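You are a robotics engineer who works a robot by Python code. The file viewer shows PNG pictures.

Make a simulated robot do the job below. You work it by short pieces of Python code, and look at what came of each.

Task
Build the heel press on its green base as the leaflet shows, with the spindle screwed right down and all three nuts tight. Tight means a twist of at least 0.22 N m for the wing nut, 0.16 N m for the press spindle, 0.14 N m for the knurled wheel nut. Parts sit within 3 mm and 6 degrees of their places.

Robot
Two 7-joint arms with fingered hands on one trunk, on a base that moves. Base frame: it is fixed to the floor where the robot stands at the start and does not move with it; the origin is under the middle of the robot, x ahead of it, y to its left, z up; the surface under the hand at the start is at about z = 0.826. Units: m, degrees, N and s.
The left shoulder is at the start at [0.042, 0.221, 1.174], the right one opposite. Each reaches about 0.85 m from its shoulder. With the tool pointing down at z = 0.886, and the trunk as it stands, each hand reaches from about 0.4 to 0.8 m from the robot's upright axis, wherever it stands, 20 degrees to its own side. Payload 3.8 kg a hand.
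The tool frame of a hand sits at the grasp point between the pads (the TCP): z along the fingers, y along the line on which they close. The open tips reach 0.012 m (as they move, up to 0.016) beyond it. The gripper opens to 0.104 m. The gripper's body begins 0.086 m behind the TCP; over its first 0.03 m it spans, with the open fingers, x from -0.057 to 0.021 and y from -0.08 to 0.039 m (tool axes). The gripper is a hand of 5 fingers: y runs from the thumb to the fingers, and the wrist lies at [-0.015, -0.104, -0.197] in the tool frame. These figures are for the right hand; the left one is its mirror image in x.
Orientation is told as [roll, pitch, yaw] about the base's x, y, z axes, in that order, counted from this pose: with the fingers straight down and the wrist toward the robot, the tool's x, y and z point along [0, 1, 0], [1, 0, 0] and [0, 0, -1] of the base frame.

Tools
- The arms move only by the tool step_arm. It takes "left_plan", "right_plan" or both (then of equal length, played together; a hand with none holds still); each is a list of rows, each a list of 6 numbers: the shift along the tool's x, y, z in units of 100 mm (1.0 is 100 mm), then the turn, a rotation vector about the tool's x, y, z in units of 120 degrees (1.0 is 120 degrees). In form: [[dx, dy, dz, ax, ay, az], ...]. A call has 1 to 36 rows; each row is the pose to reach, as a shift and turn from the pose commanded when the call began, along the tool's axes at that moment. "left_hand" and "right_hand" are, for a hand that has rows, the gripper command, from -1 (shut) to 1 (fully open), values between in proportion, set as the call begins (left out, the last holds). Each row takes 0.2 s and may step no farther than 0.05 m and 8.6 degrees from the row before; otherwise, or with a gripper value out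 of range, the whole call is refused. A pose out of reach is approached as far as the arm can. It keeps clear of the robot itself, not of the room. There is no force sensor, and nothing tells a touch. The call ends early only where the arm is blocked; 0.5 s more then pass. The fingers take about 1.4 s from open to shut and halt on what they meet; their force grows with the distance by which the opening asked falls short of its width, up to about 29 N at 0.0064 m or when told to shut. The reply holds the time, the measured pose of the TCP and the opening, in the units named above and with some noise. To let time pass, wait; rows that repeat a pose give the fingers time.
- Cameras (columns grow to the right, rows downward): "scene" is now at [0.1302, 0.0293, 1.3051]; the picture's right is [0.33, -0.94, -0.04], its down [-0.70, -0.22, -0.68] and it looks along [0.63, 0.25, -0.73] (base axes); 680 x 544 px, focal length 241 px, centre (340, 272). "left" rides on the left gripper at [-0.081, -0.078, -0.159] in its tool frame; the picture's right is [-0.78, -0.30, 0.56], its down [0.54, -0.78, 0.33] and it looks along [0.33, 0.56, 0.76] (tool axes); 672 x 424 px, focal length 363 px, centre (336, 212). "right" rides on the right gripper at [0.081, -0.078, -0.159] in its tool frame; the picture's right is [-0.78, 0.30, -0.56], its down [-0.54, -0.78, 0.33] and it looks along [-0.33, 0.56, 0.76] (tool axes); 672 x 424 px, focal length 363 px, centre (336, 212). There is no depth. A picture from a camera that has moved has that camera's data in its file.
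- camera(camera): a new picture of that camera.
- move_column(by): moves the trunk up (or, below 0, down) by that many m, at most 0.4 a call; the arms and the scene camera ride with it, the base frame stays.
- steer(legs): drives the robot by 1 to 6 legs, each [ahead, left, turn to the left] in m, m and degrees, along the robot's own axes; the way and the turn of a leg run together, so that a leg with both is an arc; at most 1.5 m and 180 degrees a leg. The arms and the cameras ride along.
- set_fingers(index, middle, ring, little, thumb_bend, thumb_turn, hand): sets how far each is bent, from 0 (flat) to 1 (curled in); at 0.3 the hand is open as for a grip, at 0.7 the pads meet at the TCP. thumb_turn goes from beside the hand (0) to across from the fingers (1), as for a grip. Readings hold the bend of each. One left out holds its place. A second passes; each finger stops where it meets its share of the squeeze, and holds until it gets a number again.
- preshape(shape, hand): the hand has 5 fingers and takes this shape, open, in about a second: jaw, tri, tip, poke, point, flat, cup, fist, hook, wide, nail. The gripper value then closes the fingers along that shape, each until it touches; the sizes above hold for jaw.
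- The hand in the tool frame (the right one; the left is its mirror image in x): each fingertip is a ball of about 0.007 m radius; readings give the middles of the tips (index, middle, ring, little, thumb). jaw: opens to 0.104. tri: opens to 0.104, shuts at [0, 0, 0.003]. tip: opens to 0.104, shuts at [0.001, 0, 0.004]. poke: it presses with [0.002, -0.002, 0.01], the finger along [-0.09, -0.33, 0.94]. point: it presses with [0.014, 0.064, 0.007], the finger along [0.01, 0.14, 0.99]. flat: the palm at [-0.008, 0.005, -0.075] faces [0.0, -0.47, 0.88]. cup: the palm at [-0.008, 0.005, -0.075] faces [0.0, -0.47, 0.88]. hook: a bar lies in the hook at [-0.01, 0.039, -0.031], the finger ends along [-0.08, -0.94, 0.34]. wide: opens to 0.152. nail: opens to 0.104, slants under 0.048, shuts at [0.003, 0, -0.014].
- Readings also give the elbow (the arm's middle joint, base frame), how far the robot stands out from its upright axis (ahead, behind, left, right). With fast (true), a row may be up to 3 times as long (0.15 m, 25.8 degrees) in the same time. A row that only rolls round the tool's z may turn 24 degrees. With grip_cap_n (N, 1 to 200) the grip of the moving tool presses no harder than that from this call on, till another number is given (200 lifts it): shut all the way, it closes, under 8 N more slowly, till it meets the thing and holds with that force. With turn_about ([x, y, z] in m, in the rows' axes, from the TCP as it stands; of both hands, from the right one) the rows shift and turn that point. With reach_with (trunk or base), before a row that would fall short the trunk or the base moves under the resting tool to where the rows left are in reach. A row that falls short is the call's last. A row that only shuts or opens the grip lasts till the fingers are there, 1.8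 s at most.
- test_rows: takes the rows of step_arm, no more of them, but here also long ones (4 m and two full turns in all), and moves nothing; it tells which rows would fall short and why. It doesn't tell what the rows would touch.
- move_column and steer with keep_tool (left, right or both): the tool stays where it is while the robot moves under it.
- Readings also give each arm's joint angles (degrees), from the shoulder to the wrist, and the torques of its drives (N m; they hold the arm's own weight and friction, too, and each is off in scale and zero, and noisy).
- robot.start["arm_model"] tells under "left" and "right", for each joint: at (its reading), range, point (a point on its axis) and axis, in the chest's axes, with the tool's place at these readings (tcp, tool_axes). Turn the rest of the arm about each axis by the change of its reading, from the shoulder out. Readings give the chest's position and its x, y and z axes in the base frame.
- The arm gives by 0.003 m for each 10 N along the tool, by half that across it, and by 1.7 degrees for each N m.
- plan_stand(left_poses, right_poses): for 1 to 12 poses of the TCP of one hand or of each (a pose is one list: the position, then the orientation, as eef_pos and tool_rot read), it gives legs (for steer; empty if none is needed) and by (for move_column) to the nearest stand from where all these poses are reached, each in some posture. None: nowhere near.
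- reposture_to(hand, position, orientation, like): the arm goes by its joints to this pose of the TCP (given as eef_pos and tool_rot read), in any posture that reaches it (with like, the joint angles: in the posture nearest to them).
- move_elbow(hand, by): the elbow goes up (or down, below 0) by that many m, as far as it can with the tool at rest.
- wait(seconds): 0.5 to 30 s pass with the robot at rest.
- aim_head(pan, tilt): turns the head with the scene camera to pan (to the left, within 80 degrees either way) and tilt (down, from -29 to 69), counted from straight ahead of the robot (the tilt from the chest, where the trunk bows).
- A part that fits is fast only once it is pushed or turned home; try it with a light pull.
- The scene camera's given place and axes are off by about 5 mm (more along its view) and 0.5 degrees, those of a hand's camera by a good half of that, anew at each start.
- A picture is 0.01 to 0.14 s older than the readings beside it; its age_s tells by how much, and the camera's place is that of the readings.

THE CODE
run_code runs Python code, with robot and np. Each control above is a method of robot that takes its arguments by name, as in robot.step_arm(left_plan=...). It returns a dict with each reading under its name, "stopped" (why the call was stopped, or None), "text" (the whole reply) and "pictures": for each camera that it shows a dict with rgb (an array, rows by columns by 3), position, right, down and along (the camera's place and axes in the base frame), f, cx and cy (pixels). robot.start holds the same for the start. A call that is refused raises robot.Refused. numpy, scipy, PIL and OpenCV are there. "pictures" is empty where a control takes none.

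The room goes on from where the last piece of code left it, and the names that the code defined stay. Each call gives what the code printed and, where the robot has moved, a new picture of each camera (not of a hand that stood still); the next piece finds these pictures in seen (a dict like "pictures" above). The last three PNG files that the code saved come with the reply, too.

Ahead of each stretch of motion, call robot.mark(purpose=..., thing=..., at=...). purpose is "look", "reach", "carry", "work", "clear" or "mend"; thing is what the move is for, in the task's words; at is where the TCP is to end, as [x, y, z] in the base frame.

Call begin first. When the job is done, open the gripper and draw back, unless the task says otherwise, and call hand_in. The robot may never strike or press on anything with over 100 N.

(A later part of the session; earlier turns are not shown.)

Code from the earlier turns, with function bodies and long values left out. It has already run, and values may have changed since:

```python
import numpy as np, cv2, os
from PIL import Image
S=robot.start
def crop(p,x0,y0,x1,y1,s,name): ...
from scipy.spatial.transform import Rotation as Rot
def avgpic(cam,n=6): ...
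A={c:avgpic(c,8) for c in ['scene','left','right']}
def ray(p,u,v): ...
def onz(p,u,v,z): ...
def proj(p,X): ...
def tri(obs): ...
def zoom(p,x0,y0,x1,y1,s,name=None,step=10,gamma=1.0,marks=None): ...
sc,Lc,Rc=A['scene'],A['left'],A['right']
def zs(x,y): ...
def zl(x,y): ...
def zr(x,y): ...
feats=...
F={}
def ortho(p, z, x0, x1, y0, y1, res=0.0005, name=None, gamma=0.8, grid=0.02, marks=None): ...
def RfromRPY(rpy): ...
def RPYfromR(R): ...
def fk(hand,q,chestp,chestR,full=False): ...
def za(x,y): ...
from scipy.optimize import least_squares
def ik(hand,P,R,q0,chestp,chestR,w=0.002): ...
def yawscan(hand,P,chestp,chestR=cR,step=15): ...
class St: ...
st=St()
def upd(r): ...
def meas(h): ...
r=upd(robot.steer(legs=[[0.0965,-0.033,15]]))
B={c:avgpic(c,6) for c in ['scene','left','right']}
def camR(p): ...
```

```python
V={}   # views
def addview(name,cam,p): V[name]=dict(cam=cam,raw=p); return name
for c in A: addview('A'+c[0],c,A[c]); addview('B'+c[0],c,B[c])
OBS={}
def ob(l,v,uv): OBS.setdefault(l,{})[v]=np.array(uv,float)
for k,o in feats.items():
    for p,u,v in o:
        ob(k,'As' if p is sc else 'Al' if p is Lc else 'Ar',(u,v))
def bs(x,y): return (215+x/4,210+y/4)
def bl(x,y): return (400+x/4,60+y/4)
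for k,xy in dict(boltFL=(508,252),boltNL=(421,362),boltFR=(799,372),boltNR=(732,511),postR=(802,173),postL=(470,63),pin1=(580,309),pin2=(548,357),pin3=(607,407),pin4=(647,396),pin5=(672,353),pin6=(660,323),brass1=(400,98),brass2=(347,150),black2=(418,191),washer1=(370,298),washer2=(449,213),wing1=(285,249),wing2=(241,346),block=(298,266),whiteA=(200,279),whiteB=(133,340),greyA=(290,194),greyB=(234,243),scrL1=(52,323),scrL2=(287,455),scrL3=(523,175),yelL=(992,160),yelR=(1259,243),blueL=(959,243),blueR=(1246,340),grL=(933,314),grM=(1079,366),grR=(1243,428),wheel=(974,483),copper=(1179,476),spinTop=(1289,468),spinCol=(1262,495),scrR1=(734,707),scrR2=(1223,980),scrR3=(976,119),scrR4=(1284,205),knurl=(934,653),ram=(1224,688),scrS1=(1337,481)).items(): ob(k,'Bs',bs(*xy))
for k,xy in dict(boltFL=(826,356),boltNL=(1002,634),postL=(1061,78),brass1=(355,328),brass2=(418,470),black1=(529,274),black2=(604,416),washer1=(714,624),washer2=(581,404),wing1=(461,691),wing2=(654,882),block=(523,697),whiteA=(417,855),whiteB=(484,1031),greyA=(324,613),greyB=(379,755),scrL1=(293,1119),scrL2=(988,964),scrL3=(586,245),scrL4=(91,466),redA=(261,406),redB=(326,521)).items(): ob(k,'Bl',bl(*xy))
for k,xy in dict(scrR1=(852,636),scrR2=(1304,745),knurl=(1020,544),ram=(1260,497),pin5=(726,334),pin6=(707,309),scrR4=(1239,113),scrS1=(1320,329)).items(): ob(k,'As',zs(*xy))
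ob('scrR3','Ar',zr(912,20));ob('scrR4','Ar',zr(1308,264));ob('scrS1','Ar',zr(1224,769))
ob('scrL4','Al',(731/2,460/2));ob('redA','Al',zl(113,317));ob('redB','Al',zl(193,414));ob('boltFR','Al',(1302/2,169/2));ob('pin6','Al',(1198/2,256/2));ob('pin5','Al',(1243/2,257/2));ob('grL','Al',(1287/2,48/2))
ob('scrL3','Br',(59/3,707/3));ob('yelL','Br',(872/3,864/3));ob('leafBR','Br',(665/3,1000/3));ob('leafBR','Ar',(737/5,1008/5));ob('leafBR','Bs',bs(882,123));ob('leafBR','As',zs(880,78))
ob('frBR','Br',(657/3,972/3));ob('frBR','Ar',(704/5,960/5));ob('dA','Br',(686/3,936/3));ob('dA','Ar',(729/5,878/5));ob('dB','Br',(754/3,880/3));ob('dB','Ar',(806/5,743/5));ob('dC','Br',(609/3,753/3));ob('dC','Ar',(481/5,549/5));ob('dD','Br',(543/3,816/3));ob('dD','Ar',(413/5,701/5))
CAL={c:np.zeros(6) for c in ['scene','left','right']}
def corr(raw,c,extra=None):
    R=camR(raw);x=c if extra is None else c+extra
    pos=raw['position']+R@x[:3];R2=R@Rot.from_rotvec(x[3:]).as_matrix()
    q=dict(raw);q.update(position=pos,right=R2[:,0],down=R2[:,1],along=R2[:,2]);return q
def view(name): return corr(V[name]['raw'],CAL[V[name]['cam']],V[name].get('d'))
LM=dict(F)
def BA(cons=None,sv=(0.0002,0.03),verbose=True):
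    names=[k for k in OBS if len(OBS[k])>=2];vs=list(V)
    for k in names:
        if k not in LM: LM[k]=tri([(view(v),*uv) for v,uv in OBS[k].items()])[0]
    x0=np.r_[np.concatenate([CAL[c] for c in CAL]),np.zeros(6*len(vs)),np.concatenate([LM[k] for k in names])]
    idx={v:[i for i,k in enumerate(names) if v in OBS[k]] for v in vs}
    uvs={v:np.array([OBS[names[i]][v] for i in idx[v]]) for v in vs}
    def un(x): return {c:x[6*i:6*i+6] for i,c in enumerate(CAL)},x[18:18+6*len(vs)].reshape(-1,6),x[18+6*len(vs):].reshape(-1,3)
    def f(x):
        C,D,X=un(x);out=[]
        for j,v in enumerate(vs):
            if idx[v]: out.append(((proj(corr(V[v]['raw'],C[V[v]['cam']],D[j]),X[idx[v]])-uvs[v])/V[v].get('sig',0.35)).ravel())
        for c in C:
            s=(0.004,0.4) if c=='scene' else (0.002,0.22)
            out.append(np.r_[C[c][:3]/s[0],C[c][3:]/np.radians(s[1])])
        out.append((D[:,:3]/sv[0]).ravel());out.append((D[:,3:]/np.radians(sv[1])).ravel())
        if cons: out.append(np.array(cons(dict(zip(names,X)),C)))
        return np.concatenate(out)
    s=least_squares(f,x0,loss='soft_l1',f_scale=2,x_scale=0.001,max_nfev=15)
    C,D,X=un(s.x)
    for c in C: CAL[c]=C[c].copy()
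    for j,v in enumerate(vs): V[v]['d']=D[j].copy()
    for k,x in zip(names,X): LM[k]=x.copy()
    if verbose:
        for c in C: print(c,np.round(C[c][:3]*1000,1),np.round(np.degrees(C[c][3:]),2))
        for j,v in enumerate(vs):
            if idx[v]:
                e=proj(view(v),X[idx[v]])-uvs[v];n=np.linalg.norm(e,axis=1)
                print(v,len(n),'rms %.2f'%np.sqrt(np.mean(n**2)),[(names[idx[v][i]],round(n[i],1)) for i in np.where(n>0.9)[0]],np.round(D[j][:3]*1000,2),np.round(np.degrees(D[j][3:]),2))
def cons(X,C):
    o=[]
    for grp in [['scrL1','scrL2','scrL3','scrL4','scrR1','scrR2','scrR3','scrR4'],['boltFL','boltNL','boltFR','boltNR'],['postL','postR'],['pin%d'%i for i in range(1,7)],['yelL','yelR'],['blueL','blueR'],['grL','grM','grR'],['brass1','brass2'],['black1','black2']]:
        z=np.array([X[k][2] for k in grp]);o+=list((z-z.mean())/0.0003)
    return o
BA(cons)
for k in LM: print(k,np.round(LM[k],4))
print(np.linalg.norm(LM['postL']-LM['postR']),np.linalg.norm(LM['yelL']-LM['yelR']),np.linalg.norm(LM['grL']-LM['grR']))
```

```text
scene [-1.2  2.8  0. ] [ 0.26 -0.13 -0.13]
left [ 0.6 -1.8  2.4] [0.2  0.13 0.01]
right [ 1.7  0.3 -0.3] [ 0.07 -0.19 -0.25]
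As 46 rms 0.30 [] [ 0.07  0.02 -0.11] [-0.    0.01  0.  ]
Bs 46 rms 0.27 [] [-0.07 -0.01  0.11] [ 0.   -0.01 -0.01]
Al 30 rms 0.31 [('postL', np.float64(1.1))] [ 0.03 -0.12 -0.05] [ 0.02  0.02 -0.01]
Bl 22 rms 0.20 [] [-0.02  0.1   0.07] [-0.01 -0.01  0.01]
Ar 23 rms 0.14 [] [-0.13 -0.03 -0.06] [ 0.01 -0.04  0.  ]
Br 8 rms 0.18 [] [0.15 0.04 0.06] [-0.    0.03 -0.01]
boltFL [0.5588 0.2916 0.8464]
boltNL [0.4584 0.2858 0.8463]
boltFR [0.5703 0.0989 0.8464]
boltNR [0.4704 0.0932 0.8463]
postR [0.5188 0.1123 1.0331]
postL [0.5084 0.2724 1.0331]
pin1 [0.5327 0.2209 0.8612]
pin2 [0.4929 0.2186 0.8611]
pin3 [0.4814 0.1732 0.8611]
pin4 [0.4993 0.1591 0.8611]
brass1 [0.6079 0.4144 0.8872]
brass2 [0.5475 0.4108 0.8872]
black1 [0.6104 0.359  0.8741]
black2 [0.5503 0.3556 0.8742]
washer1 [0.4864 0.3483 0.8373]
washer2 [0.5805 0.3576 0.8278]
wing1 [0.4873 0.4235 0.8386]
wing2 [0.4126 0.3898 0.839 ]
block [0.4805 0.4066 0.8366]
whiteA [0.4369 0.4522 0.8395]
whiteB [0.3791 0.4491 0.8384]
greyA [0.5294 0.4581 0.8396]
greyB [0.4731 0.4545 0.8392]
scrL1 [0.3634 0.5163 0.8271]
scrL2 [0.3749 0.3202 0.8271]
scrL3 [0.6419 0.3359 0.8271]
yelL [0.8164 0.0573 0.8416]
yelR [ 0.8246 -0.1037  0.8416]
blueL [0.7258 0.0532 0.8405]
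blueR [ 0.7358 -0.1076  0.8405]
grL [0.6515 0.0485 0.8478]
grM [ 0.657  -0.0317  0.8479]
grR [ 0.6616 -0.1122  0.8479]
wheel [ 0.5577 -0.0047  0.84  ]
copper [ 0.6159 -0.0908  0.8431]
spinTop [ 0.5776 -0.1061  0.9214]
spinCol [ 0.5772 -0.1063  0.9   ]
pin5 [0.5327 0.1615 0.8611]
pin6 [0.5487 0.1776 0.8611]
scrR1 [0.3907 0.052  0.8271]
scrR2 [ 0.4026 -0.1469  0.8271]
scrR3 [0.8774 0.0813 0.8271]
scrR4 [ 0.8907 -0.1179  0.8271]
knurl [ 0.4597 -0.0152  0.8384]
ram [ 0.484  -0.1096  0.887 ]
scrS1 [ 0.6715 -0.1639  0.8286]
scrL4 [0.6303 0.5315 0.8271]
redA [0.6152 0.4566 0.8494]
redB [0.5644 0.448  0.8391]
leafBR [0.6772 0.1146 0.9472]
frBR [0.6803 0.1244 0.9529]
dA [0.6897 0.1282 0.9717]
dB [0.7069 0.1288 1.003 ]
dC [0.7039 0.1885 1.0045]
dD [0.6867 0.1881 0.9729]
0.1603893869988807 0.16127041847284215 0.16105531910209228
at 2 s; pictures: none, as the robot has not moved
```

```python
from scipy.spatial.transform import Slerp
for h in ['left','right']: st.cmd[h]=meas(h)
def Ry(yaw,roll=0,pitch=0):
    # yaw about vertical applied last
    return RfromRPY([roll,pitch,yaw])
def G(w,full=0.104): return float(np.clip(2*w/full-1,-1,1))
def mkpath(P0,R0_,wps,smooth=0.3,dt=0.01):
    # wps: (P,R,v[,w]) ; returns dense poses
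    Ps=[P0];Rs=[R0_];T=[0]
    for w in wps:
        P=np.array(w[0],float);R=w[1] if w[1] is not None else Rs[-1];v=w[2];om=w[3] if len(w)>3 else 38
        t=max(np.linalg.norm(P-Ps[-1])/v,np.degrees(Rot.from_matrix(R@Rs[-1].T).magnitude())/om,0.02)
        Ps.append(P);Rs.append(R);T.append(T[-1]+t)
    return np.array(T),np.array(Ps),Rs
def sample(T,Ps,Rs,n=None,smooth=0.3):
    if n is None: n=max(1,int(np.ceil((T[-1]+smooth)/0.2-1e-6)))
    sc_=(n*0.2-smooth)/T[-1] if n*0.2>smooth else 1
    T=T*sc_;sl=Slerp(T,Rot.from_matrix(np.array(Rs)));out=[]
    for i in range(1,n+1):
        ts=np.clip(i*0.2-np.linspace(0,smooth,13),0,T[-1])
        if i==n: ts=np.array([T[-1]])
        P=np.array([np.interp(ts,T,Ps[:,k]).mean() for k in range(3)]);R=sl(ts).mean().as_matrix();out.append((P,R))
    return out
def torows(h,poses):
    P0,Rc_=st.cmd[h]
    return [[float(a) for a in np.r_[Rc_.T@(P-P0)/0.1,np.degrees(Rot.from_matrix(Rc_.T@R).as_rotvec())/120]] for P,R in poses]
def show(r,hs=('left','right')):
    s='t=%s stopped=%s'%(r.get('t'),r.get('stopped'))
    for h in hs:
        P,R=meas(h);Pc,Rc_=st.cmd[h]
        s+='\n %s pos %s rot %s w %.4f err(mm) %s (deg) %s\n   q %s tq %s elbow %s'%(h,P,st.r[h+'_tool_rot'],st.r[h+'_width'],np.round((P-Pc)*1000,1),np.round(np.degrees(Rot.from_matrix(R@Rc_.T).as_rotvec()),1),st.r[h+'_joint angles'],st.r[h+'_joint torques'],st.r[h+'_elbow'])
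    print(s)
    extra=[l for l in r['text'].split('\n') if not any(l.startswith(k) for k in ['t:','left_','right_','trunk travel','robot x','stands out','chest','head pan'])]
    if extra: print(' TEXT:',extra)
def play(poses,grip={},test=False,quiet=False,**kw):
    a={h+'_plan':torows(h,poses[h]) for h in poses}
    if test:
        r=robot.test_rows(**a);print(r['text']);return r
    for h,g in grip.items():
        if g is not None: a[h+'_hand']=g
    r=upd(robot.step_arm(**a,**kw))
    for h in poses: st.cmd[h]=poses[h][-1]
    st.log.append((r['t'],{h:st.cmd[h] for h in poses},{k:v for k,v in r.items() if k not in('pictures','text')}))
    if not quiet or r['stopped']: show(r,list(poses))
    return r
def go(left=None,right=None,gl=None,gr=None,smooth=0.3,test=False,hold=0,quiet=False,**kw):
    pl={h:mkpath(*st.cmd[h],w) for h,w in [('left',left),('right',right)] if w}
    n=max(max(1,int(np.ceil((p[0][-1]+smooth)/0.2-1e-6))) for p in pl.values())
    poses={h:sample(*p,n=n,smooth=smooth) for h,p in pl.items()}
    for h in poses: poses[h]+=[poses[h][-1]]*hold
    return play(poses,dict(left=gl,right=gr),test=test,quiet=quiet,**kw)
def tips(h): print(h,st.r[h+'_shape'],'w',st.r[h+'_width'],'bend',st.r[h+'_bend'],'tips',st.r[h+'_fingertips'])
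YB=3.7
grey=np.array([0.4995,0.4838,0.838])
go(left=[([0.4995,0.4838,0.915],Ry(YB),0.2)],test=True)
robot.mark(purpose='reach',thing='grey heel plate',at=[0.4995,0.4838,0.845])
upd(robot.preshape(shape='tri',hand='left'));tips('left')
r=go(left=[([0.4995,0.4838,0.915],Ry(YB),0.2)],gl=G(0.074));tips('left')
```

```text
every row is in reach
left fingertips at the last pose, as now bent (base frame): [[0.556, 0.481, 0.913], [0.556, 0.498, 0.912], [0.556, 0.515, 0.916], [0.552, 0.53, 0.935], [0.439, 0.48, 0.914]]
left tri w 0.1019 bend [0.31, 0.3, 0.92, 0.92, 0.3, 0.97] tips [[-0.0078, 0.058, 0.0031], [0.0092, 0.0594, 0.0038], [0.0245, -0.0081, -0.0507], [0.0365, -0.0088, -0.0558], [0.0007, -0.0589, 0.0014]]
t=5.3 stopped=None
 left pos [0.4977 0.4813 0.9152] rot [0.1, 0.0, 3.6] w 0.0705 err(mm) [-1.8 -2.5  0.2] (deg) [ 0.1  0.  -0.1]
   q [21.1, 70.4, -12.9, 104.5, 67.4, -60.3, 7.9] tq [9.49, 10.34, 9.15, 2.04, -0.08, 0.81, 0.05] elbow [0.0627, 0.484, 1.0803]
 TEXT: ["left joints allow a turn about the tool's z of: [160.0, -90.0]"]
left tri w 0.0705 bend [0.42, 0.42, 0.95, 0.96, 0.44, 0.99] tips [[-0.0086, 0.0442, 0.0038], [0.0088, 0.044, 0.0041], [0.0251, -0.007, -0.0555], [0.0368, -0.0081, -0.0614], [-0.0004, -0.0446, 0.0036]]
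at 5 s; pictures: scene, left
```

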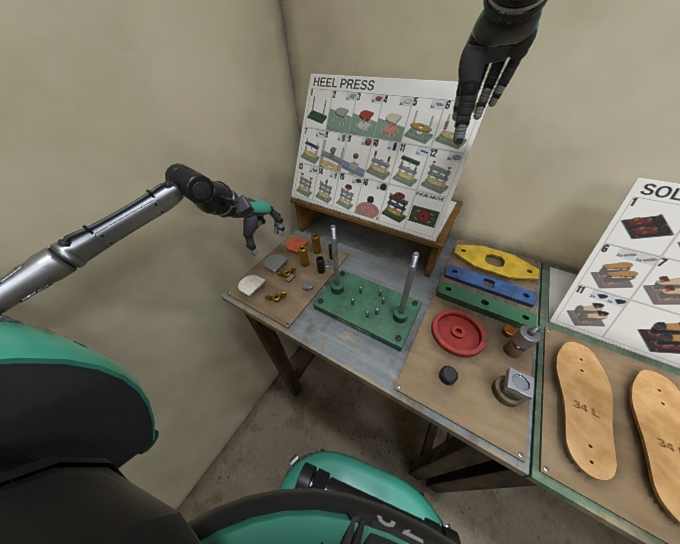

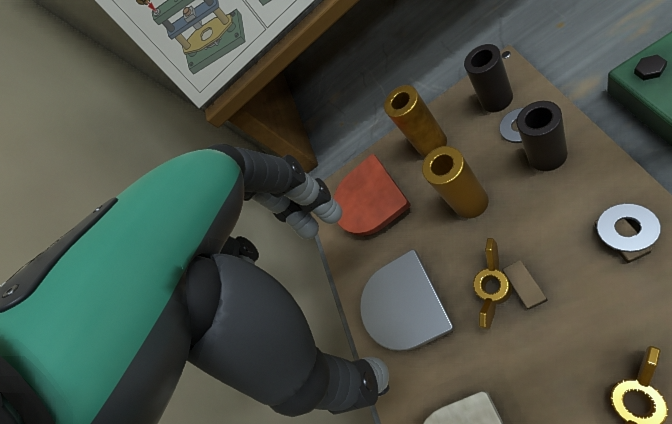

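```python
HE={'left':[],'right':[]}
def he_add(h,rr,p):
    P=np.array(rr[h+'_eef_pos']);R=RfromRPY(rr[h+'_tool_rot']);HE[h].append((R.T@(p['position']-P),R.T@camR(p)))
for rr,PP in [(S,A),(r,{'left':r['pictures']['left']})]:
    for h in ['left','right']:
        if h in PP: he_add(h,rr,PP[h])
HE['left'].append((np.array([-0.0818,-0.0798,-0.1597]),np.array([-0.7754,-0.2962,0.5577,0.5356,-0.7763,0.3323,0.3345,0.5564,0.7606]).reshape(3,3).T))
HE['right'].append((np.array([0.08,-0.0772,-0.1599]),np.array([-0.7759,0.298,-0.556,-0.536,-0.7763,0.3318,-0.3327,0.5554,0.7621]).reshape(3,3).T))
print([np.round(a,4) for a,b in HE['left']])
def he(h): return np.mean([a for a,b in HE[h]],0),Rot.from_matrix(np.array([b for a,b in HE[h]])).mean().as_matrix()
def tcp_from(h,p):
    t,Rr=he(h);R=camR(p)@Rr.T;return p['position']-R@t,R
def snap(cam,name,n=4):
    p=avgpic(cam,n);addview(name,cam,p);return view(name)
p=snap('left','L1');print(tcp_from('left',V['L1']['raw'])[0],RPYfromR(tcp_from('left',V['L1']['raw'])[1]))
zoom(p,330,30,672,424,3.3,'a.png',gamma=0.8,marks=[LM[k] for k in LM if k in ['brass1','brass2','black1','black2','washer1','washer2','wing1','wing2','block','greyA','greyB','redA','redB','whiteA','scrL3','boltFL']])
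```

```text
Traceback (most recent call last):
  File "code11", line 5, in <module>
    for rr,PP in [(S,A),(r,{'left':r['pictures']['left']})]:
                                   ~~~~~~~~~~~~~^^^^^^^^
KeyError: 'left'
at 5 s; pictures: none, as the robot has not moved
```

```python
print(r['pictures'].keys(),seen.keys())
for h in ['left','right']: he_add(h,S,A[h])
HE['left'].append((np.array([-0.0818,-0.0798,-0.1597]),np.array([-0.7754,-0.2962,0.5577,0.5356,-0.7763,0.3323,0.3345,0.5564,0.7606]).reshape(3,3).T))
HE['right'].append((np.array([0.08,-0.0772,-0.1599]),np.array([-0.7759,0.298,-0.556,-0.536,-0.7763,0.3318,-0.3327,0.5554,0.7621]).reshape(3,3).T))
def he(h): return np.mean([a for a,b in HE[h]],0),Rot.from_matrix(np.array([b for a,b in HE[h]])).mean().as_matrix()
def tcp_from(h,p):
    t,Rr=he(h);R=camR(p)@Rr.T;return p['position']-R@t,R
def snap(cam,name,n=4,learn=True):
    p=avgpic(cam,n);addview(name,cam,p)
    if cam in HE:
        if learn: he_add(cam,st.r,p)
        V[name]['tips']=np.array(st.r[cam+'_fingertips'])
    return view(name)
p=snap('left','L1');print(tcp_from('left',V['L1']['raw'])[0],RPYfromR(tcp_from('left',V['L1']['raw'])[1]))
print([np.round(a,4) for a,b in HE['left']]);print(seen['left']['position'],p['position'],V['L1']['raw']['position'])
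zoom(p,330,30,672,424,3.3,'a.png',gamma=0.8,marks=[LM[k] for k in LM if k in ['brass1','brass2','black1','black2','washer1','washer2','wing1','wing2','block','greyA','greyB','redA','redB','whiteA','scrL3','boltFL']])
```

```text
dict_keys([]) dict_keys(['scene', 'right', 'left'])
[0.49887797 0.48119283 0.91459996] [ 0.04659482 -0.04375468  3.53336198]
[array([-0.0812, -0.0782, -0.1585]), array([-0.0818, -0.0798, -0.1597]), array([-0.0814, -0.0776, -0.1582])]
[0.4254 0.3949 1.0733] [0.42795021 0.39443869 1.0717669 ] [0.4254 0.3949 1.0733]
at 5 s; pictures: a.png
```

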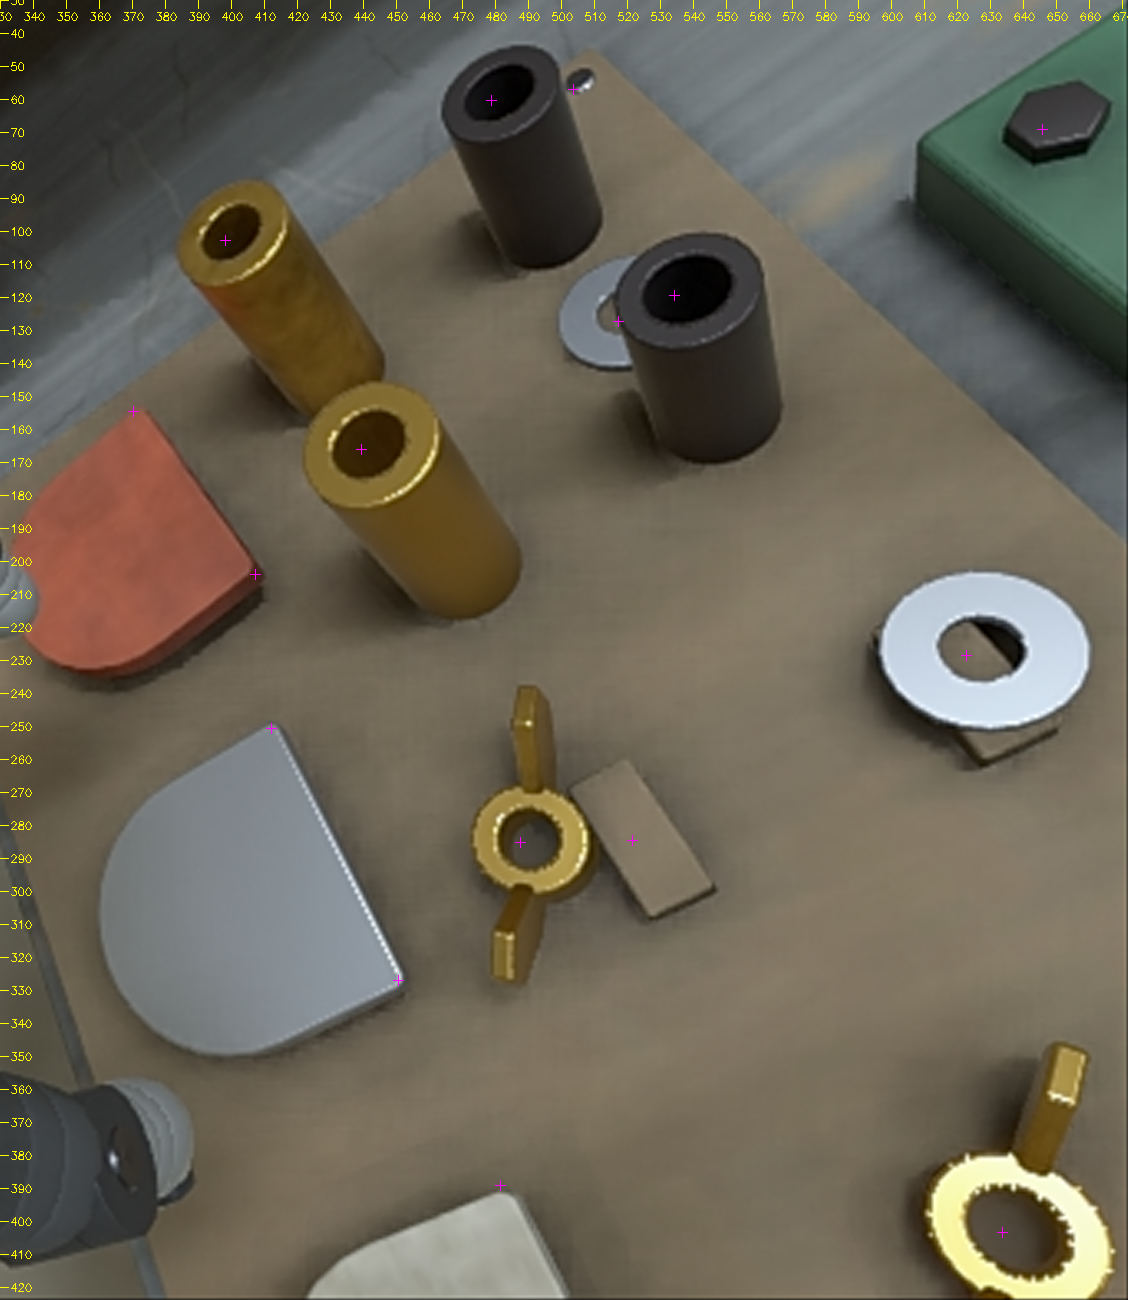

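```python
def addobs(v,x0,y0,s,d):
    for k,xy in d.items(): ob(k,v,(x0+xy[0]/s,y0+xy[1]/s))
addobs('L1',330,30,3.3,dict(brass1=(232,230),brass2=(369,443),black1=(500,92),black2=(687,288),washer1=(982,649),wing1=(530,839),wing2=(1018,1231),block=(642,837),scrL3=(580,81),boltFL=(1057,116),greyA=(275,723),greyB=(404,981),redA=(141,407),redB=(261,570)))
V['L1']['sig']=0.5
del OBS['redA']['Al'],OBS['washer2']['Al']
BA(cons)
for k in LM:
    if k[:3] in('pos','pin','bra','bla','was','win','gre','red','whi','bol','blo','scr'): print(k,np.round(LM[k],4))
from scipy.ndimage import map_coordinates,gaussian_filter,gaussian_filter1d
def edgefit(model,x0,views,sig=None,rng=(4,2.5,1.5,1.5),mask=None,minstr=6,verbose=True):
    # model(x,vname)-> list of (N,3) curves ; views: dict name->pic
    x0=np.array(x0,float);x=x0.copy();sig=np.array(sig if sig is not None else [1e3]*len(x))
    ims={n:gaussian_filter(np.asarray(p['rgb'],np.float32),(0.5,0.5,0)) for n,p in views.items()}
    for rg in rng:
        data={}
        for n,p in views.items():
            cs=[proj(p,c) for c in model(x,n)];uv=np.concatenate(cs)
            t=np.concatenate([np.gradient(c,axis=0) for c in cs]);t/=np.linalg.norm(t,axis=1,keepdims=True)+1e-9;nn=np.stack([-t[:,1],t[:,0]],1)
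            s=np.arange(-rg-0.5,rg+0.51,0.125);pts=uv[:,None]+nn[:,None]*s[None,:,None]
            pr=np.stack([map_coordinates(ims[n][...,c],[pts[...,1],pts[...,0]],order=1,mode='nearest') for c in range(3)],-1)
            g=np.linalg.norm(gaussian_filter1d(pr,4,axis=1,order=1,mode='nearest'),axis=2)*8
            gw=g*np.exp(-0.5*(s/(rg*1.2))**2);j=gw.argmax(1);I=np.arange(len(j))
            # climb to the local max of g
            for _ in range(6):
                j=np.clip(j+(g[I,np.clip(j+1,0,len(s)-1)]>g[I,j])*1-(g[I,np.clip(j-1,0,len(s)-1)]>g[I,j])*1,0,len(s)-1)
            H,W=ims[n].shape[:2]
            ok=(g[I,j]>minstr)&(np.abs(s[j])<=rg)&(uv[:,0]>2)&(uv[:,0]<W-3)&(uv[:,1]>2)&(uv[:,1]<H-3)
            if mask: ok&=mask(n,uv)
            data[n]=(uv+nn*s[j][:,None],nn,ok)
        def f(x):
            o=[]
            for n,p in views.items():
                q,nn,ok=data[n];uv=np.concatenate([proj(p,c) for c in model(x,n)]);o.append((((uv-q)*nn).sum(1))[ok]/0.4)
            return np.concatenate(o)
        sol=least_squares(lambda x:np.r_[f(x),np.repeat((x-x0)/sig/3,9)],x,loss='cauchy',f_scale=1.5,x_scale=np.minimum(sig,1e-3 if False else sig));x=sol.x
    e=f(x)*0.4
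    if verbose: print('fit',np.round(x,4),'n',{n:int(d[2].sum()) for n,d in data.items()},'med %.2f'%np.median(np.abs(e)))
    return x
def rz(a): a=np.radians(a);return np.array([[np.cos(a),-np.sin(a),0],[np.sin(a),np.cos(a),0],[0,0,1]])
def seg(a,b,n=12): return np.linspace(np.array(a,float),np.array(b,float),n)
def arc(r,a0=0,a1=360,n=36,c=(0,0,0)): a=np.radians(np.linspace(a0,a1,n));return np.stack([r*np.cos(a),r*np.sin(a),0*a],1)+np.array(c)
def heelc(r,l): return [arc(r,0,180,40),seg([r,0,0],[r,-l+.002,0]),seg([-r,0,0],[-r,-l+.002,0]),seg([-r+.002,-l,0],[r-.002,-l,0],24)]
def heelm(x,n=None): return [c@rz(x[3]).T+x[:3] for c in heelc(x[4],x[5])]
vs={n:view(n) for n in ['Al','Bl','L1','As','Bs']}
HP={}
for k,c in dict(grey=(0.4995,0.4838,0.8395,3.6),white=(0.4065,0.478,0.8395,3),red=(0.587,0.481,0.8395,9)).items():
    HP[k]=edgefit(heelm,[*c,0.029,0.0275],vs,sig=[.01,.01,.003,10,.002,.002])
zoom(view('L1'),320,130,520,424,4,'a.png',gamma=0.8,marks=sum([heelm(HP[k]) for k in HP],[]))
```

```text
scene [-2.6  2.3 -0.4] [ 0.25 -0.04 -0.07]
left [-0.3 -0.8  2.6] [0.32 0.36 0.02]
right [ 1.3  1.1 -1.7] [-0.07 -0.17 -0.21]
As 46 rms 0.30 [] [ 0.07 -0.   -0.1 ] [0.   0.01 0.  ]
Bs 46 rms 0.27 [] [-0.07  0.01  0.1 ] [-0.   -0.01 -0.  ]
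Al 28 rms 0.30 [('postL', np.float64(1.2))] [ 0.04 -0.17 -0.05] [ 0.02  0.01 -0.01]
Bl 22 rms 0.21 [] [0.02 0.08 0.06] [-0.01 -0.    0.01]
Ar 23 rms 0.14 [] [-0.13 -0.06 -0.07] [ 0.01 -0.04  0.  ]
Br 8 rms 0.19 [] [0.14 0.07 0.05] [-0.01  0.03 -0.01]
L1 14 rms 0.23 [] [-0.06  0.07  0.02] [-0.01 -0.01  0.  ]
boltFL [0.5569 0.2905 0.8495]
boltNL [0.4567 0.285  0.8495]
boltFR [0.5678 0.0988 0.8496]
boltNR [0.4684 0.0933 0.8495]
postR [0.5169 0.1124 1.0348]
postL [0.5069 0.2721 1.0348]
pin1 [0.5307 0.2203 0.864 ]
pin2 [0.4911 0.2181 0.8639]
pin3 [0.4796 0.1729 0.864 ]
pin4 [0.4974 0.1589 0.864 ]
brass1 [0.6057 0.4126 0.8899]
brass2 [0.5455 0.4093 0.8898]
black1 [0.6082 0.3576 0.8765]
black2 [0.5483 0.3543 0.8765]
washer1 [0.4849 0.3471 0.8403]
washer2 [0.5787 0.3558 0.831 ]
wing1 [0.4858 0.4218 0.8416]
wing2 [0.4117 0.3887 0.8413]
block [0.4791 0.4052 0.8395]
whiteA [0.4358 0.4505 0.8424]
whiteB [0.3783 0.4476 0.8412]
greyA [0.5278 0.4562 0.8427]
greyB [0.4716 0.4529 0.8425]
scrL1 [0.3628 0.5143 0.8302]
scrL2 [0.3739 0.3194 0.8302]
scrL3 [0.6395 0.3344 0.8302]
pin5 [0.5306 0.1612 0.8639]
pin6 [0.5465 0.1772 0.8639]
scrR1 [0.389  0.0525 0.8302]
scrR2 [ 0.4006 -0.1455  0.8302]
scrR3 [0.8731 0.0807 0.8302]
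scrR4 [ 0.886  -0.1175  0.8302]
scrS1 [ 0.6679 -0.1628  0.832 ]
scrL4 [0.6279 0.5287 0.8302]
redA [0.6153 0.4549 0.8481]
redB [0.5635 0.4463 0.8397]
fit [0.4984 0.4812 0.8427 3.4365 0.0287 0.0268] n {'Al': 88, 'Bl': 88, 'L1': 88, 'As': 77, 'Bs': 75} med 0.13
fit [0.4051 0.4759 0.843  3.2857 0.029  0.0272] n {'Al': 88, 'Bl': 88, 'L1': 24, 'As': 88, 'Bs': 88} med 0.13
fit [0.5854 0.4766 0.8459 9.3254 0.029  0.0262] n {'Al': 88, 'Bl': 88, 'L1': 84, 'As': 88, 'Bs': 88} med 0.13
at 5 s; pictures: a.png
```

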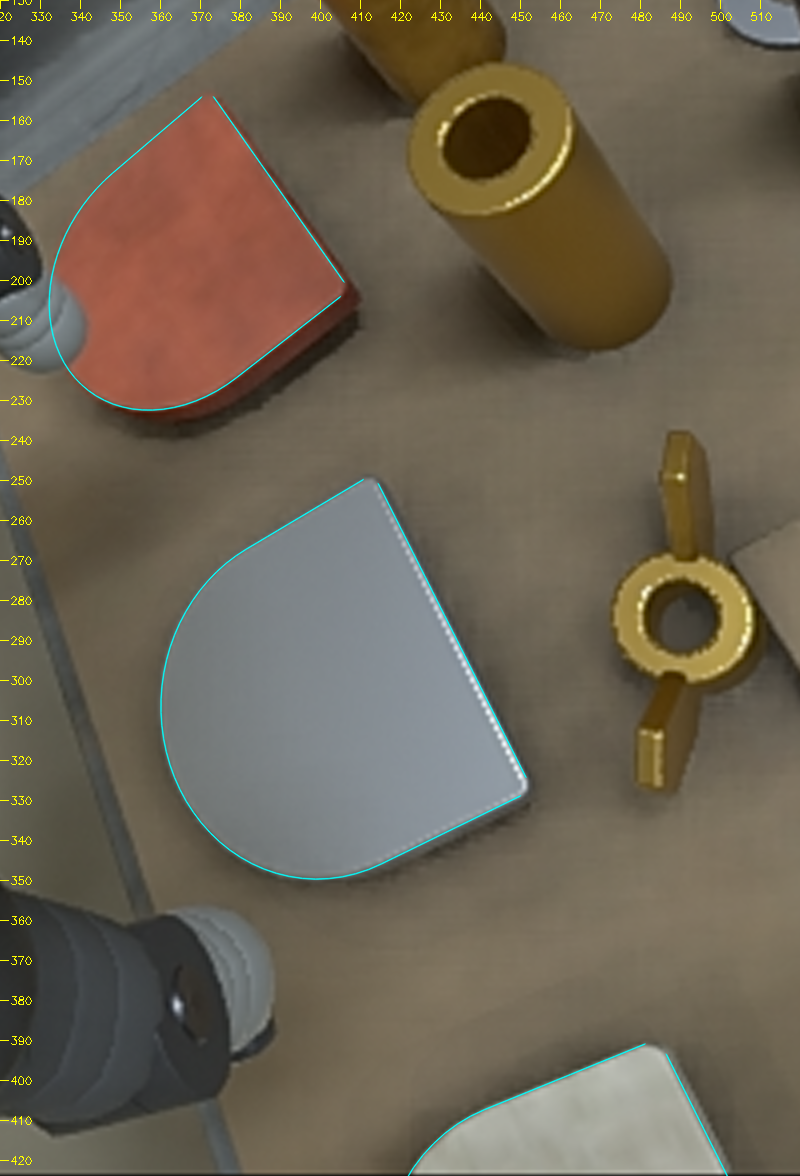

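```python
def ballc(p,C,r=0.007):
    d=C-p['position'];L=np.linalg.norm(d);d/=L;a=np.cross(d,[0,0,1.]);a/=np.linalg.norm(a);b=np.cross(d,a);t=np.linspace(0,2*np.pi,40)
    return C+r*(np.outer(np.cos(t),a)+np.outer(np.sin(t),b))
def tipsW(name):
    h=V[name]['cam'];P,R=tcp_from(h,V[name]['raw']);return P+V[name]['tips']@R.T
V['Al']['tips']=np.array(S['left_fingertips']);V['Ar']['tips']=np.array(S['right_fingertips'])
ims=[]
for n,box in [('L1',(270,150,410,424)),('Al',(270,150,410,424)),('Ar',(262,150,402,424))]:
    p=view(n);ims.append(zoom(p,*box,3.4,gamma=0.6,marks=[ballc(p,c) for c in tipsW(n)],step=20))
Image.fromarray(np.hstack(ims)).save('a.png')
```

```text
at 5 s; pictures: a.png
```

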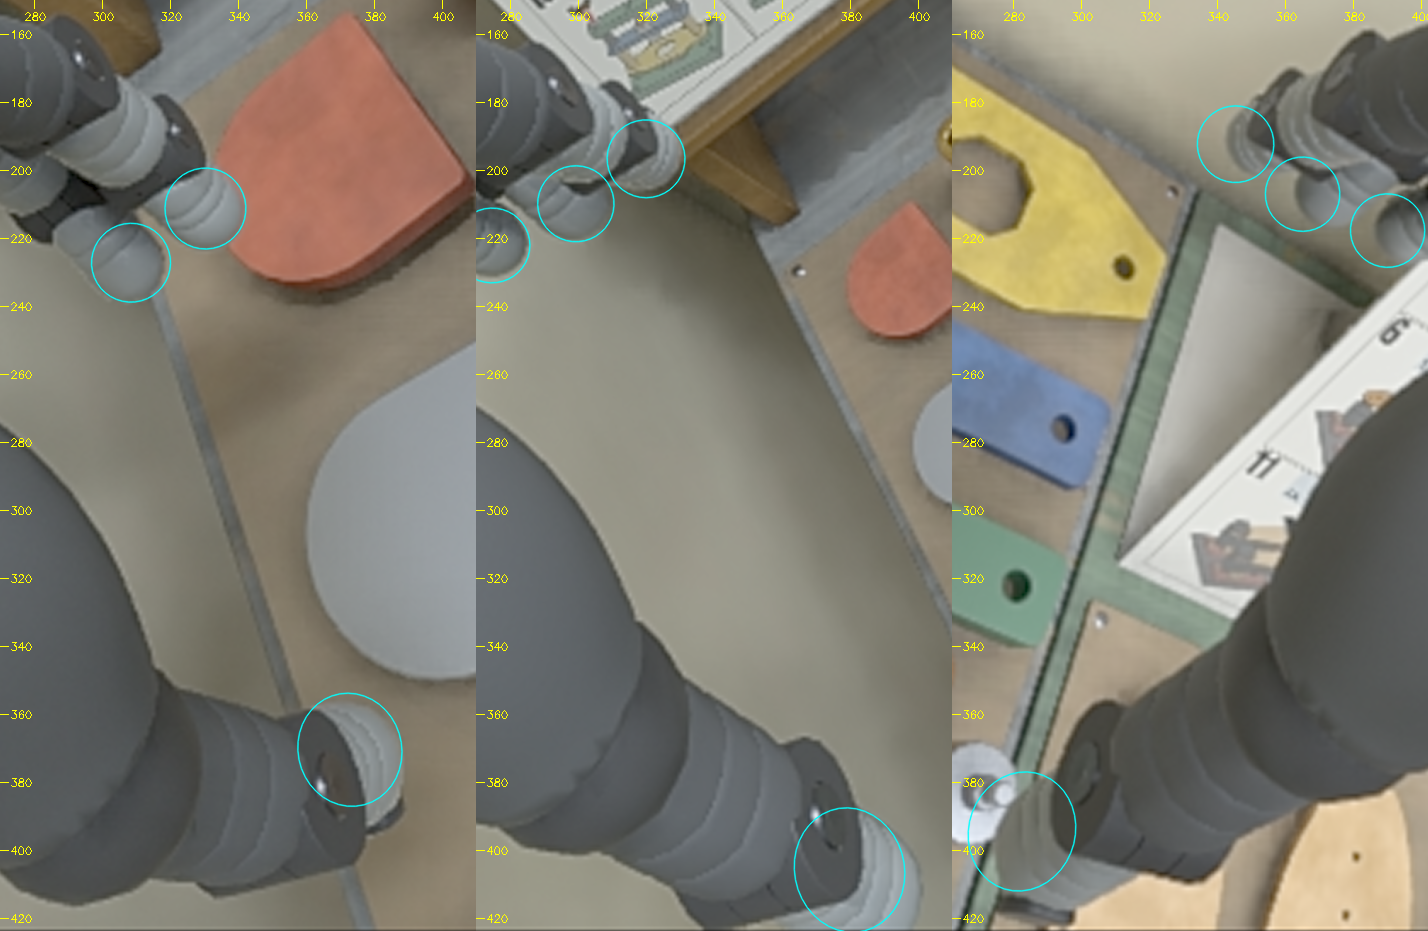

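```python
def sync(h,name=None):
    p=V[name]['raw'] if name else robot.camera(camera=h)['pictures'][h]
    P,R=tcp_from(h,p);d=P-st.cmd[h][0];a=np.degrees(Rot.from_matrix(R@st.cmd[h][1].T).as_rotvec())
    st.cmd[h]=(P,R);print('sync',h,np.round(d*1000,1),np.round(a,2))
def where(h):
    p=robot.camera(camera=h)['pictures'][h];P,R=tcp_from(h,p)
    print(h,'at',np.round(P,4),np.round(RPYfromR(R),2),'err',np.round((P-st.cmd[h][0])*1000,1),np.round(np.degrees(Rot.from_matrix(R@st.cmd[h][1].T).as_rotvec()),2));return P,R
sync('left','L1')
x=HP['grey'];gp=x[:3]+rz(x[3])@[0,0.0045,0];gp[2]=x[2]-0.0015+0.0038
print(gp)
robot.mark(purpose='reach',thing='grey heel plate',at=list(gp))
r=go(left=[(gp+[0,0,0.03],Ry(x[3]),0.12),(gp,None,0.06)]);where('left')
r=go(left=[(gp,None,0.06)],gl=-1,grip_cap_n=10,smooth=0.1);tips('left');where('left')
```

```text
sync left [-0.6 -2.6 -0.4] [ 0.05 -0.04 -0.17]
[0.49809985 0.48570199 0.8449533 ]
t=6.7 stopped=None
 left pos [0.4972 0.4868 0.8454] rot [0.2, -0.1, 3.6] w 0.0705 err(mm) [-0.9  1.1  0.4] (deg) [ 0.2 -0.1  0.2]
   q [17.0, 66.2, -16.0, 99.9, 63.0, -52.9, 5.3] tq [9.73, 10.39, 9.22, 2.82, -0.02, 0.83, 0.05] elbow [0.0622, 0.4707, 1.0578]
 TEXT: ["left joints allow a turn about the tool's z of: [150.0, -100.0]"]
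left at [0.4973 0.487  0.8456] [ 0.05 -0.13  3.62] err [-0.8  1.3  0.7] [ 0.06 -0.13  0.18]
t=8.0 stopped=None
 left pos [0.4972 0.4868 0.8459] rot [0.2, -0.1, 3.6] w 0.0515 err(mm) [-0.9  1.1  0.9] (deg) [ 0.2 -0.1  0.2]
   q [17.0, 66.3, -15.9, 99.9, 63.0, -53.0, 5.3] tq [8.65, 10.58, 7.89, 3.06, 0.08, 0.69, 0.09] elbow [0.0615, 0.4737, 1.0568]
 TEXT: ["left joints allow a turn about the tool's z of: [150.0, -100.0]"]
left tri w 0.0515 bend [0.49, 0.52, 0.95, 0.96, 0.5, 1.0] tips [[-0.0086, 0.0336, 0.004], [0.0085, 0.0311, 0.004], [0.0251, -0.0069, -0.0564], [0.0361, -0.0085, -0.0621], [0.0001, -0.0341, 0.0024]]
left at [0.4978 0.4866 0.8465] [ 0.06 -0.06  3.57] err [-0.3  0.9  1.6] [ 0.07 -0.06  0.13]
at 8 s; pictures: scene, left
```

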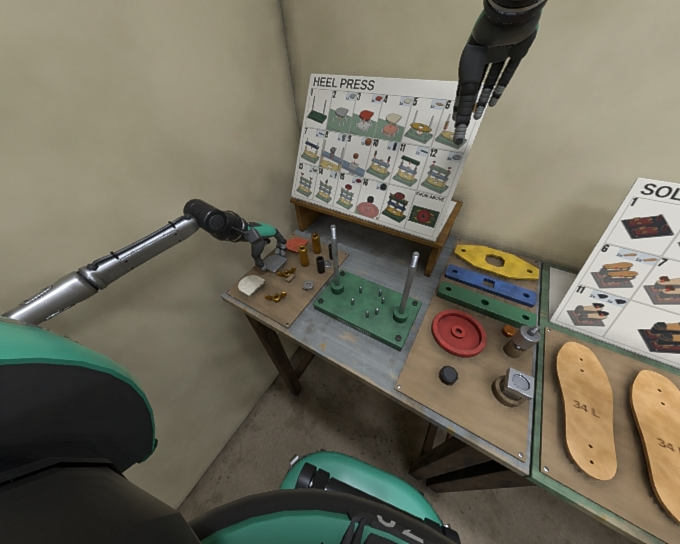

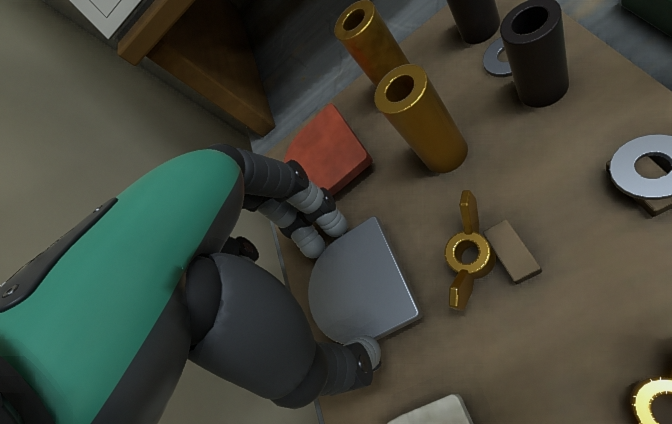

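```python
p=snap('left','L2')
def heel6(x,n=None):
    R=Rot.from_euler('xyz',[x[4],x[5],x[3]],degrees=True).as_matrix()
    return [c@R.T+x[:3] for c in heelc(0.0288,0.0269)]
x=edgefit(heel6,[*HP['grey'][:4],0,0],{'L2':p},sig=[.005,.005,.002,10,5,5])
zoom(p,280,0,672,424,3,'a.png',gamma=0.7,marks=heel6(x)+[ballc(p,c) for c in tipsW('L2')]+[LM[k] for k in ['brass1','brass2','black2','washer1','washer2','wing1','wing2','block']])
```

```text
fit [0.4955 0.4814 0.8423 3.4219 0.1893 0.7799] n {'L2': 83} med 0.19
at 8 s; pictures: a.png
```

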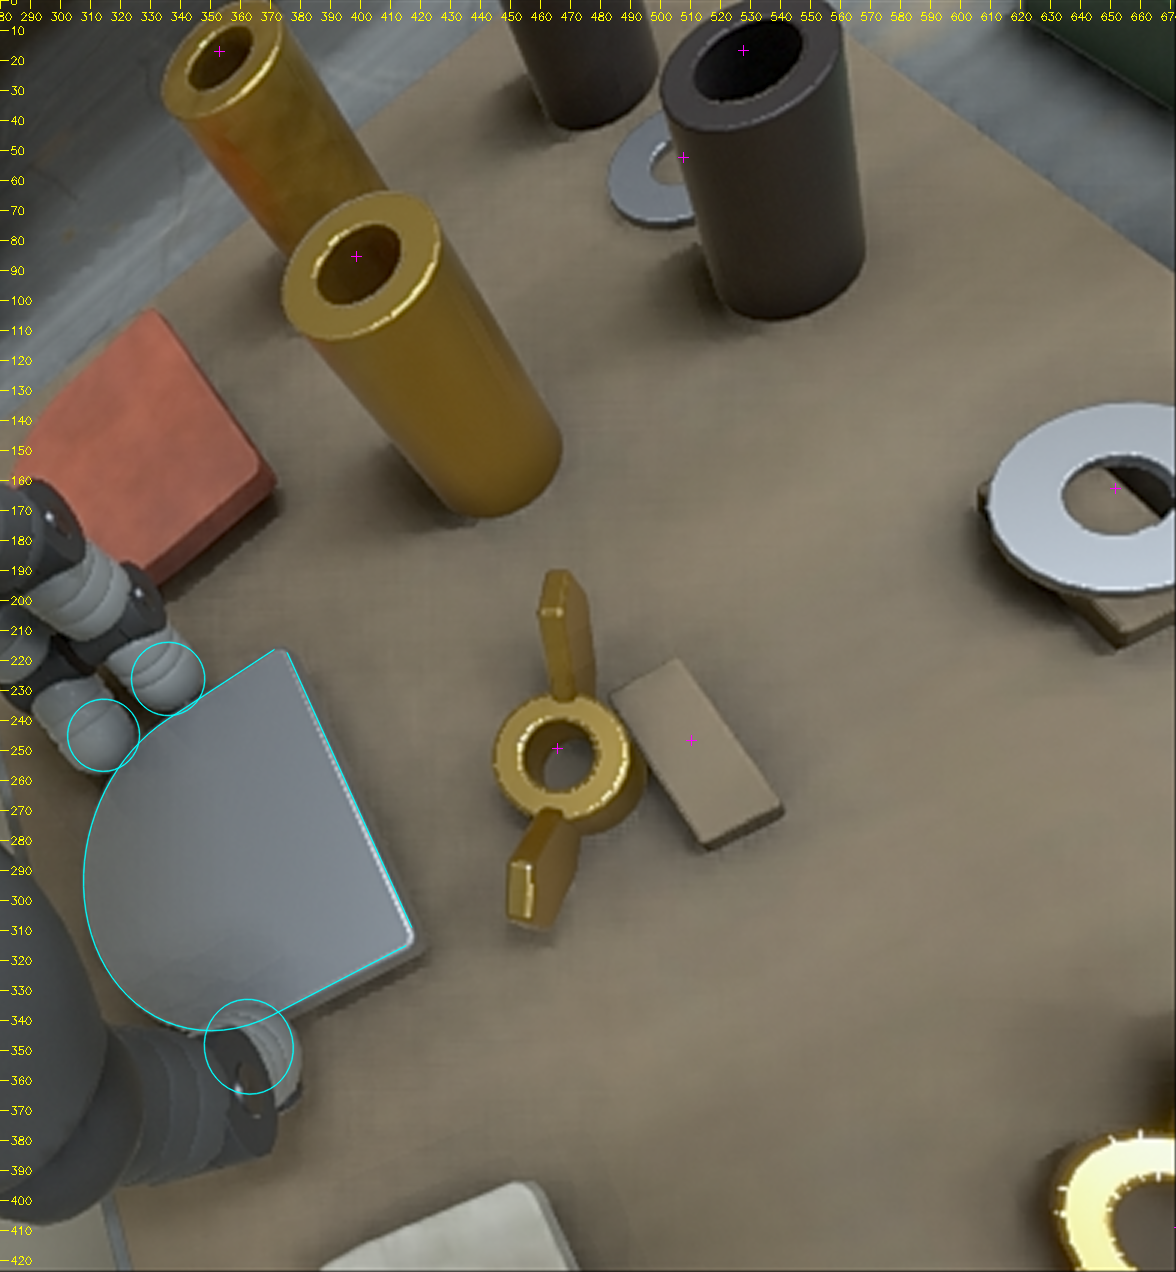

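```python
addobs('L2',280,0,3,dict(brass1=(219,58),brass2=(358,263),black2=(747,59),washer1=(1118,495),wing1=(562,755),block=(696,751)))
V['L2']['sig']=0.5
BA(cons)
for k in ['postL','postR','scrL1','brass1','brass2','black2','wing1','pin1']: print(k,np.round(LM[k],4))
p=view('L2')
x=edgefit(heel6,[*HP['grey'][:4],0,0],{'L2':p},sig=[.005,.005,.003,10,5,5])
print(np.round(tipsW('L2'),4))
vs={n:view(n) for n in ['Al','Bl','L1','As','Bs']}
for k in HP: HP[k]=edgefit(heelm,HP[k],vs,sig=[.01,.01,.003,10,.002,.002])
```

```text
scene [-2.3  2.5 -0.2] [ 0.23 -0.08 -0.08]
left [-0.7 -1.5  2.9] [0.21 0.4  0.05]
right [ 1.2  1.1 -1.4] [-0.06 -0.21 -0.23]
As 46 rms 0.30 [] [ 0.08 -0.   -0.1 ] [0.   0.01 0.  ]
Bs 46 rms 0.27 [] [-0.08  0.01  0.1 ] [-0.   -0.01 -0.  ]
Al 28 rms 0.29 [('postL', np.float64(1.2))] [ 0.03 -0.18 -0.06] [ 0.03  0.01 -0.01]
Bl 22 rms 0.22 [] [0.   0.08 0.06] [-0.01 -0.01  0.01]
Ar 23 rms 0.14 [] [-0.12 -0.06 -0.06] [ 0.01 -0.04  0.  ]
Br 8 rms 0.18 [] [0.14 0.07 0.05] [-0.01  0.03 -0.01]
L1 14 rms 0.29 [] [ 0.06  0.48 -0.02] [-0.04  0.01  0.01]
L2 6 rms 0.38 [] [-0.1  -0.29  0.05] [ 0.02 -0.01  0.  ]
postL [0.5072 0.2722 1.0343]
postR [0.517  0.1125 1.0344]
scrL1 [0.3626 0.5146 0.8296]
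brass1 [0.6057 0.413  0.8895]
brass2 [0.5455 0.4095 0.8894]
black2 [0.5484 0.3545 0.8758]
wing1 [0.4857 0.422  0.8411]
pin1 [0.5307 0.2204 0.8635]
fit [0.4962 0.4815 0.8425 3.1556 0.1513 0.3161] n {'L2': 88} med 0.13
[[0.5317 0.4802 0.8424]
 [0.5281 0.4971 0.8424]
 [0.4891 0.5112 0.9028]
 [0.4868 0.522  0.9085]
 [0.4636 0.4846 0.8439]]
fit [0.4982 0.4816 0.8423 3.4658 0.0287 0.0268] n {'Al': 88, 'Bl': 88, 'L1': 88, 'As': 78, 'Bs': 75} med 0.13
fit [0.4049 0.4762 0.8425 3.3108 0.029  0.0272] n {'Al': 88, 'Bl': 88, 'L1': 24, 'As': 88, 'Bs': 88} med 0.13
fit [0.5851 0.4769 0.8455 9.3603 0.029  0.0262] n {'Al': 88, 'Bl': 88, 'L1': 84, 'As': 88, 'Bs': 88} med 0.13
at 8 s; pictures: none, as the robot has not moved
```

```python
C0=(LM['postL']+LM['postR'])/2;d=LM['postL']-LM['postR'];YB=np.degrees(np.arctan2(-d[0],d[1]));print(C0,YB)
for i in range(1,7): print(np.round(rz(YB).T@(LM['pin%d'%i]-C0),4))
Pt,Rt=tcp_from('left',V['L2']['raw'])
inh=Rt.T@(x[:3]-Pt);dy=x[3]-RPYfromR(Rt)[2];print(inh,dy)
Rg=Ry(YB-dy);tgt=np.array([C0[0],C0[1],0.8635+0.009])-Rg@inh;print(tgt)
P0=st.cmd['left'][0]
wp=[(P0+[0,0,0.02],None,0.06),(P0+[-0.02,-0.01,0.07],Rg,0.15),([0.425,0.33,0.915],Rg,0.2),([0.418,0.235,0.91],Rg,0.2),([0.445,tgt[1]-0.004,0.90],Rg,0.15),(tgt+[0,0,0.012],Rg,0.1),(tgt,Rg,0.05)]
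go(left=wp,test=True)
robot.mark(purpose='carry',thing='grey heel plate',at=[tgt[0],tgt[1],0.855])
r=go(left=wp);tips('left');where('left')
```

```text
[0.51206477 0.19234556 1.03437782] 3.519372808605183
[ 0.0203  0.0269 -0.1709]
[-0.0194  0.0271 -0.1709]
[-0.0336 -0.0173 -0.1709]
[-0.0167 -0.0324 -0.1709]
[ 0.0166 -0.0321 -0.171 ]
[ 0.0335 -0.0171 -0.171 ]
[-0.00508384 -0.00180268  0.00385835] -0.4188877041298018
[0.51351403 0.19754121 0.87635835]
every row is in reach
left fingertips at the last pose, as now bent (base frame): [[0.548, 0.193, 0.874], [0.543, 0.211, 0.874], [0.504, 0.224, 0.934], [0.502, 0.235, 0.94], [0.479, 0.197, 0.875]]
t=12.1 stopped=None
 left pos [0.512  0.1998 0.8771] rot [0.0, 0.1, 4.0] w 0.0001 err(mm) [-1.5  2.3  0.7] (deg) [-0.   0.1  0.1]
   q [32.9, 39.0, -40.7, 124.9, 25.0, -85.0, 42.1] tq [10.24, 2.29, 6.28, 4.3, -0.49, 0.6, 0.12] elbow [0.159, 0.3979, 0.9717]
 TEXT: ["left joints allow a turn about the tool's z of: [220.0, -40.0]"]
left tri w 0.0001 bend [0.71, 0.71, 1.0, 1.0, 0.71, 1.0] tips [[-0.0093, 0.002, 0.0041], [0.0094, 0.0019, 0.003], [0.025, -0.0061, -0.0657], [0.0371, -0.0061, -0.0694], [-0.0004, -0.0043, 0.002]]
left at [0.5124 0.2001 0.8777] [0.05 0.12 3.97] err [-1.1  2.5  1.3] [0.04 0.12 0.03]
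at 12 s; pictures: scene, left
```

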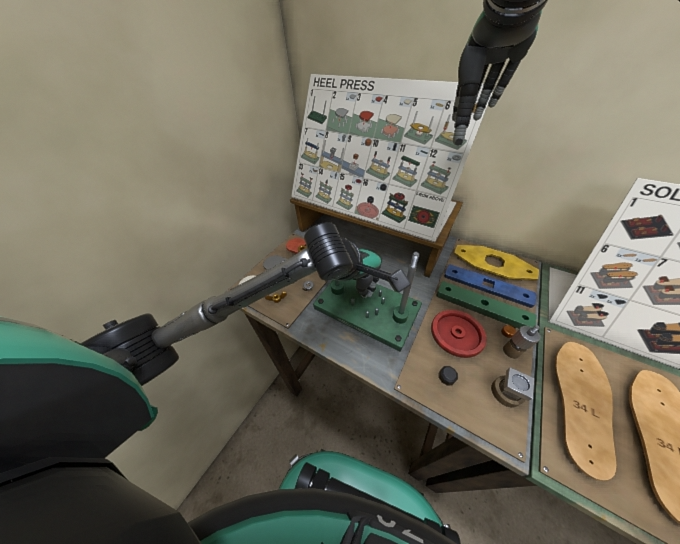

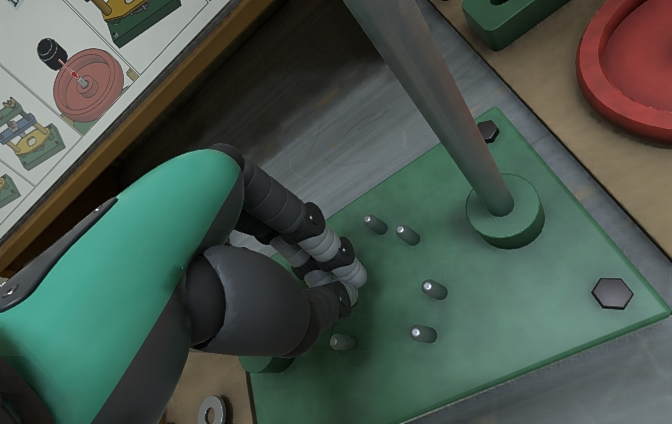

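```python
s1=snap('scene','S1',6);p=snap('left','L3')
a=zoom(s1,215,215,425,355,5,gamma=0.7);b=zoom(view('Bs'),215,215,425,355,5,gamma=0.7)
Image.fromarray(np.vstack([a,b])).save('a.png')
zoom(p,180,90,672,424,2.8,'b.png',gamma=0.7,marks=[LM[k] for k in ['pin%d'%i for i in range(1,7)]+['boltFR','boltNR','washer1']])
```

```text
at 12 s; pictures: a.png, b.png
```

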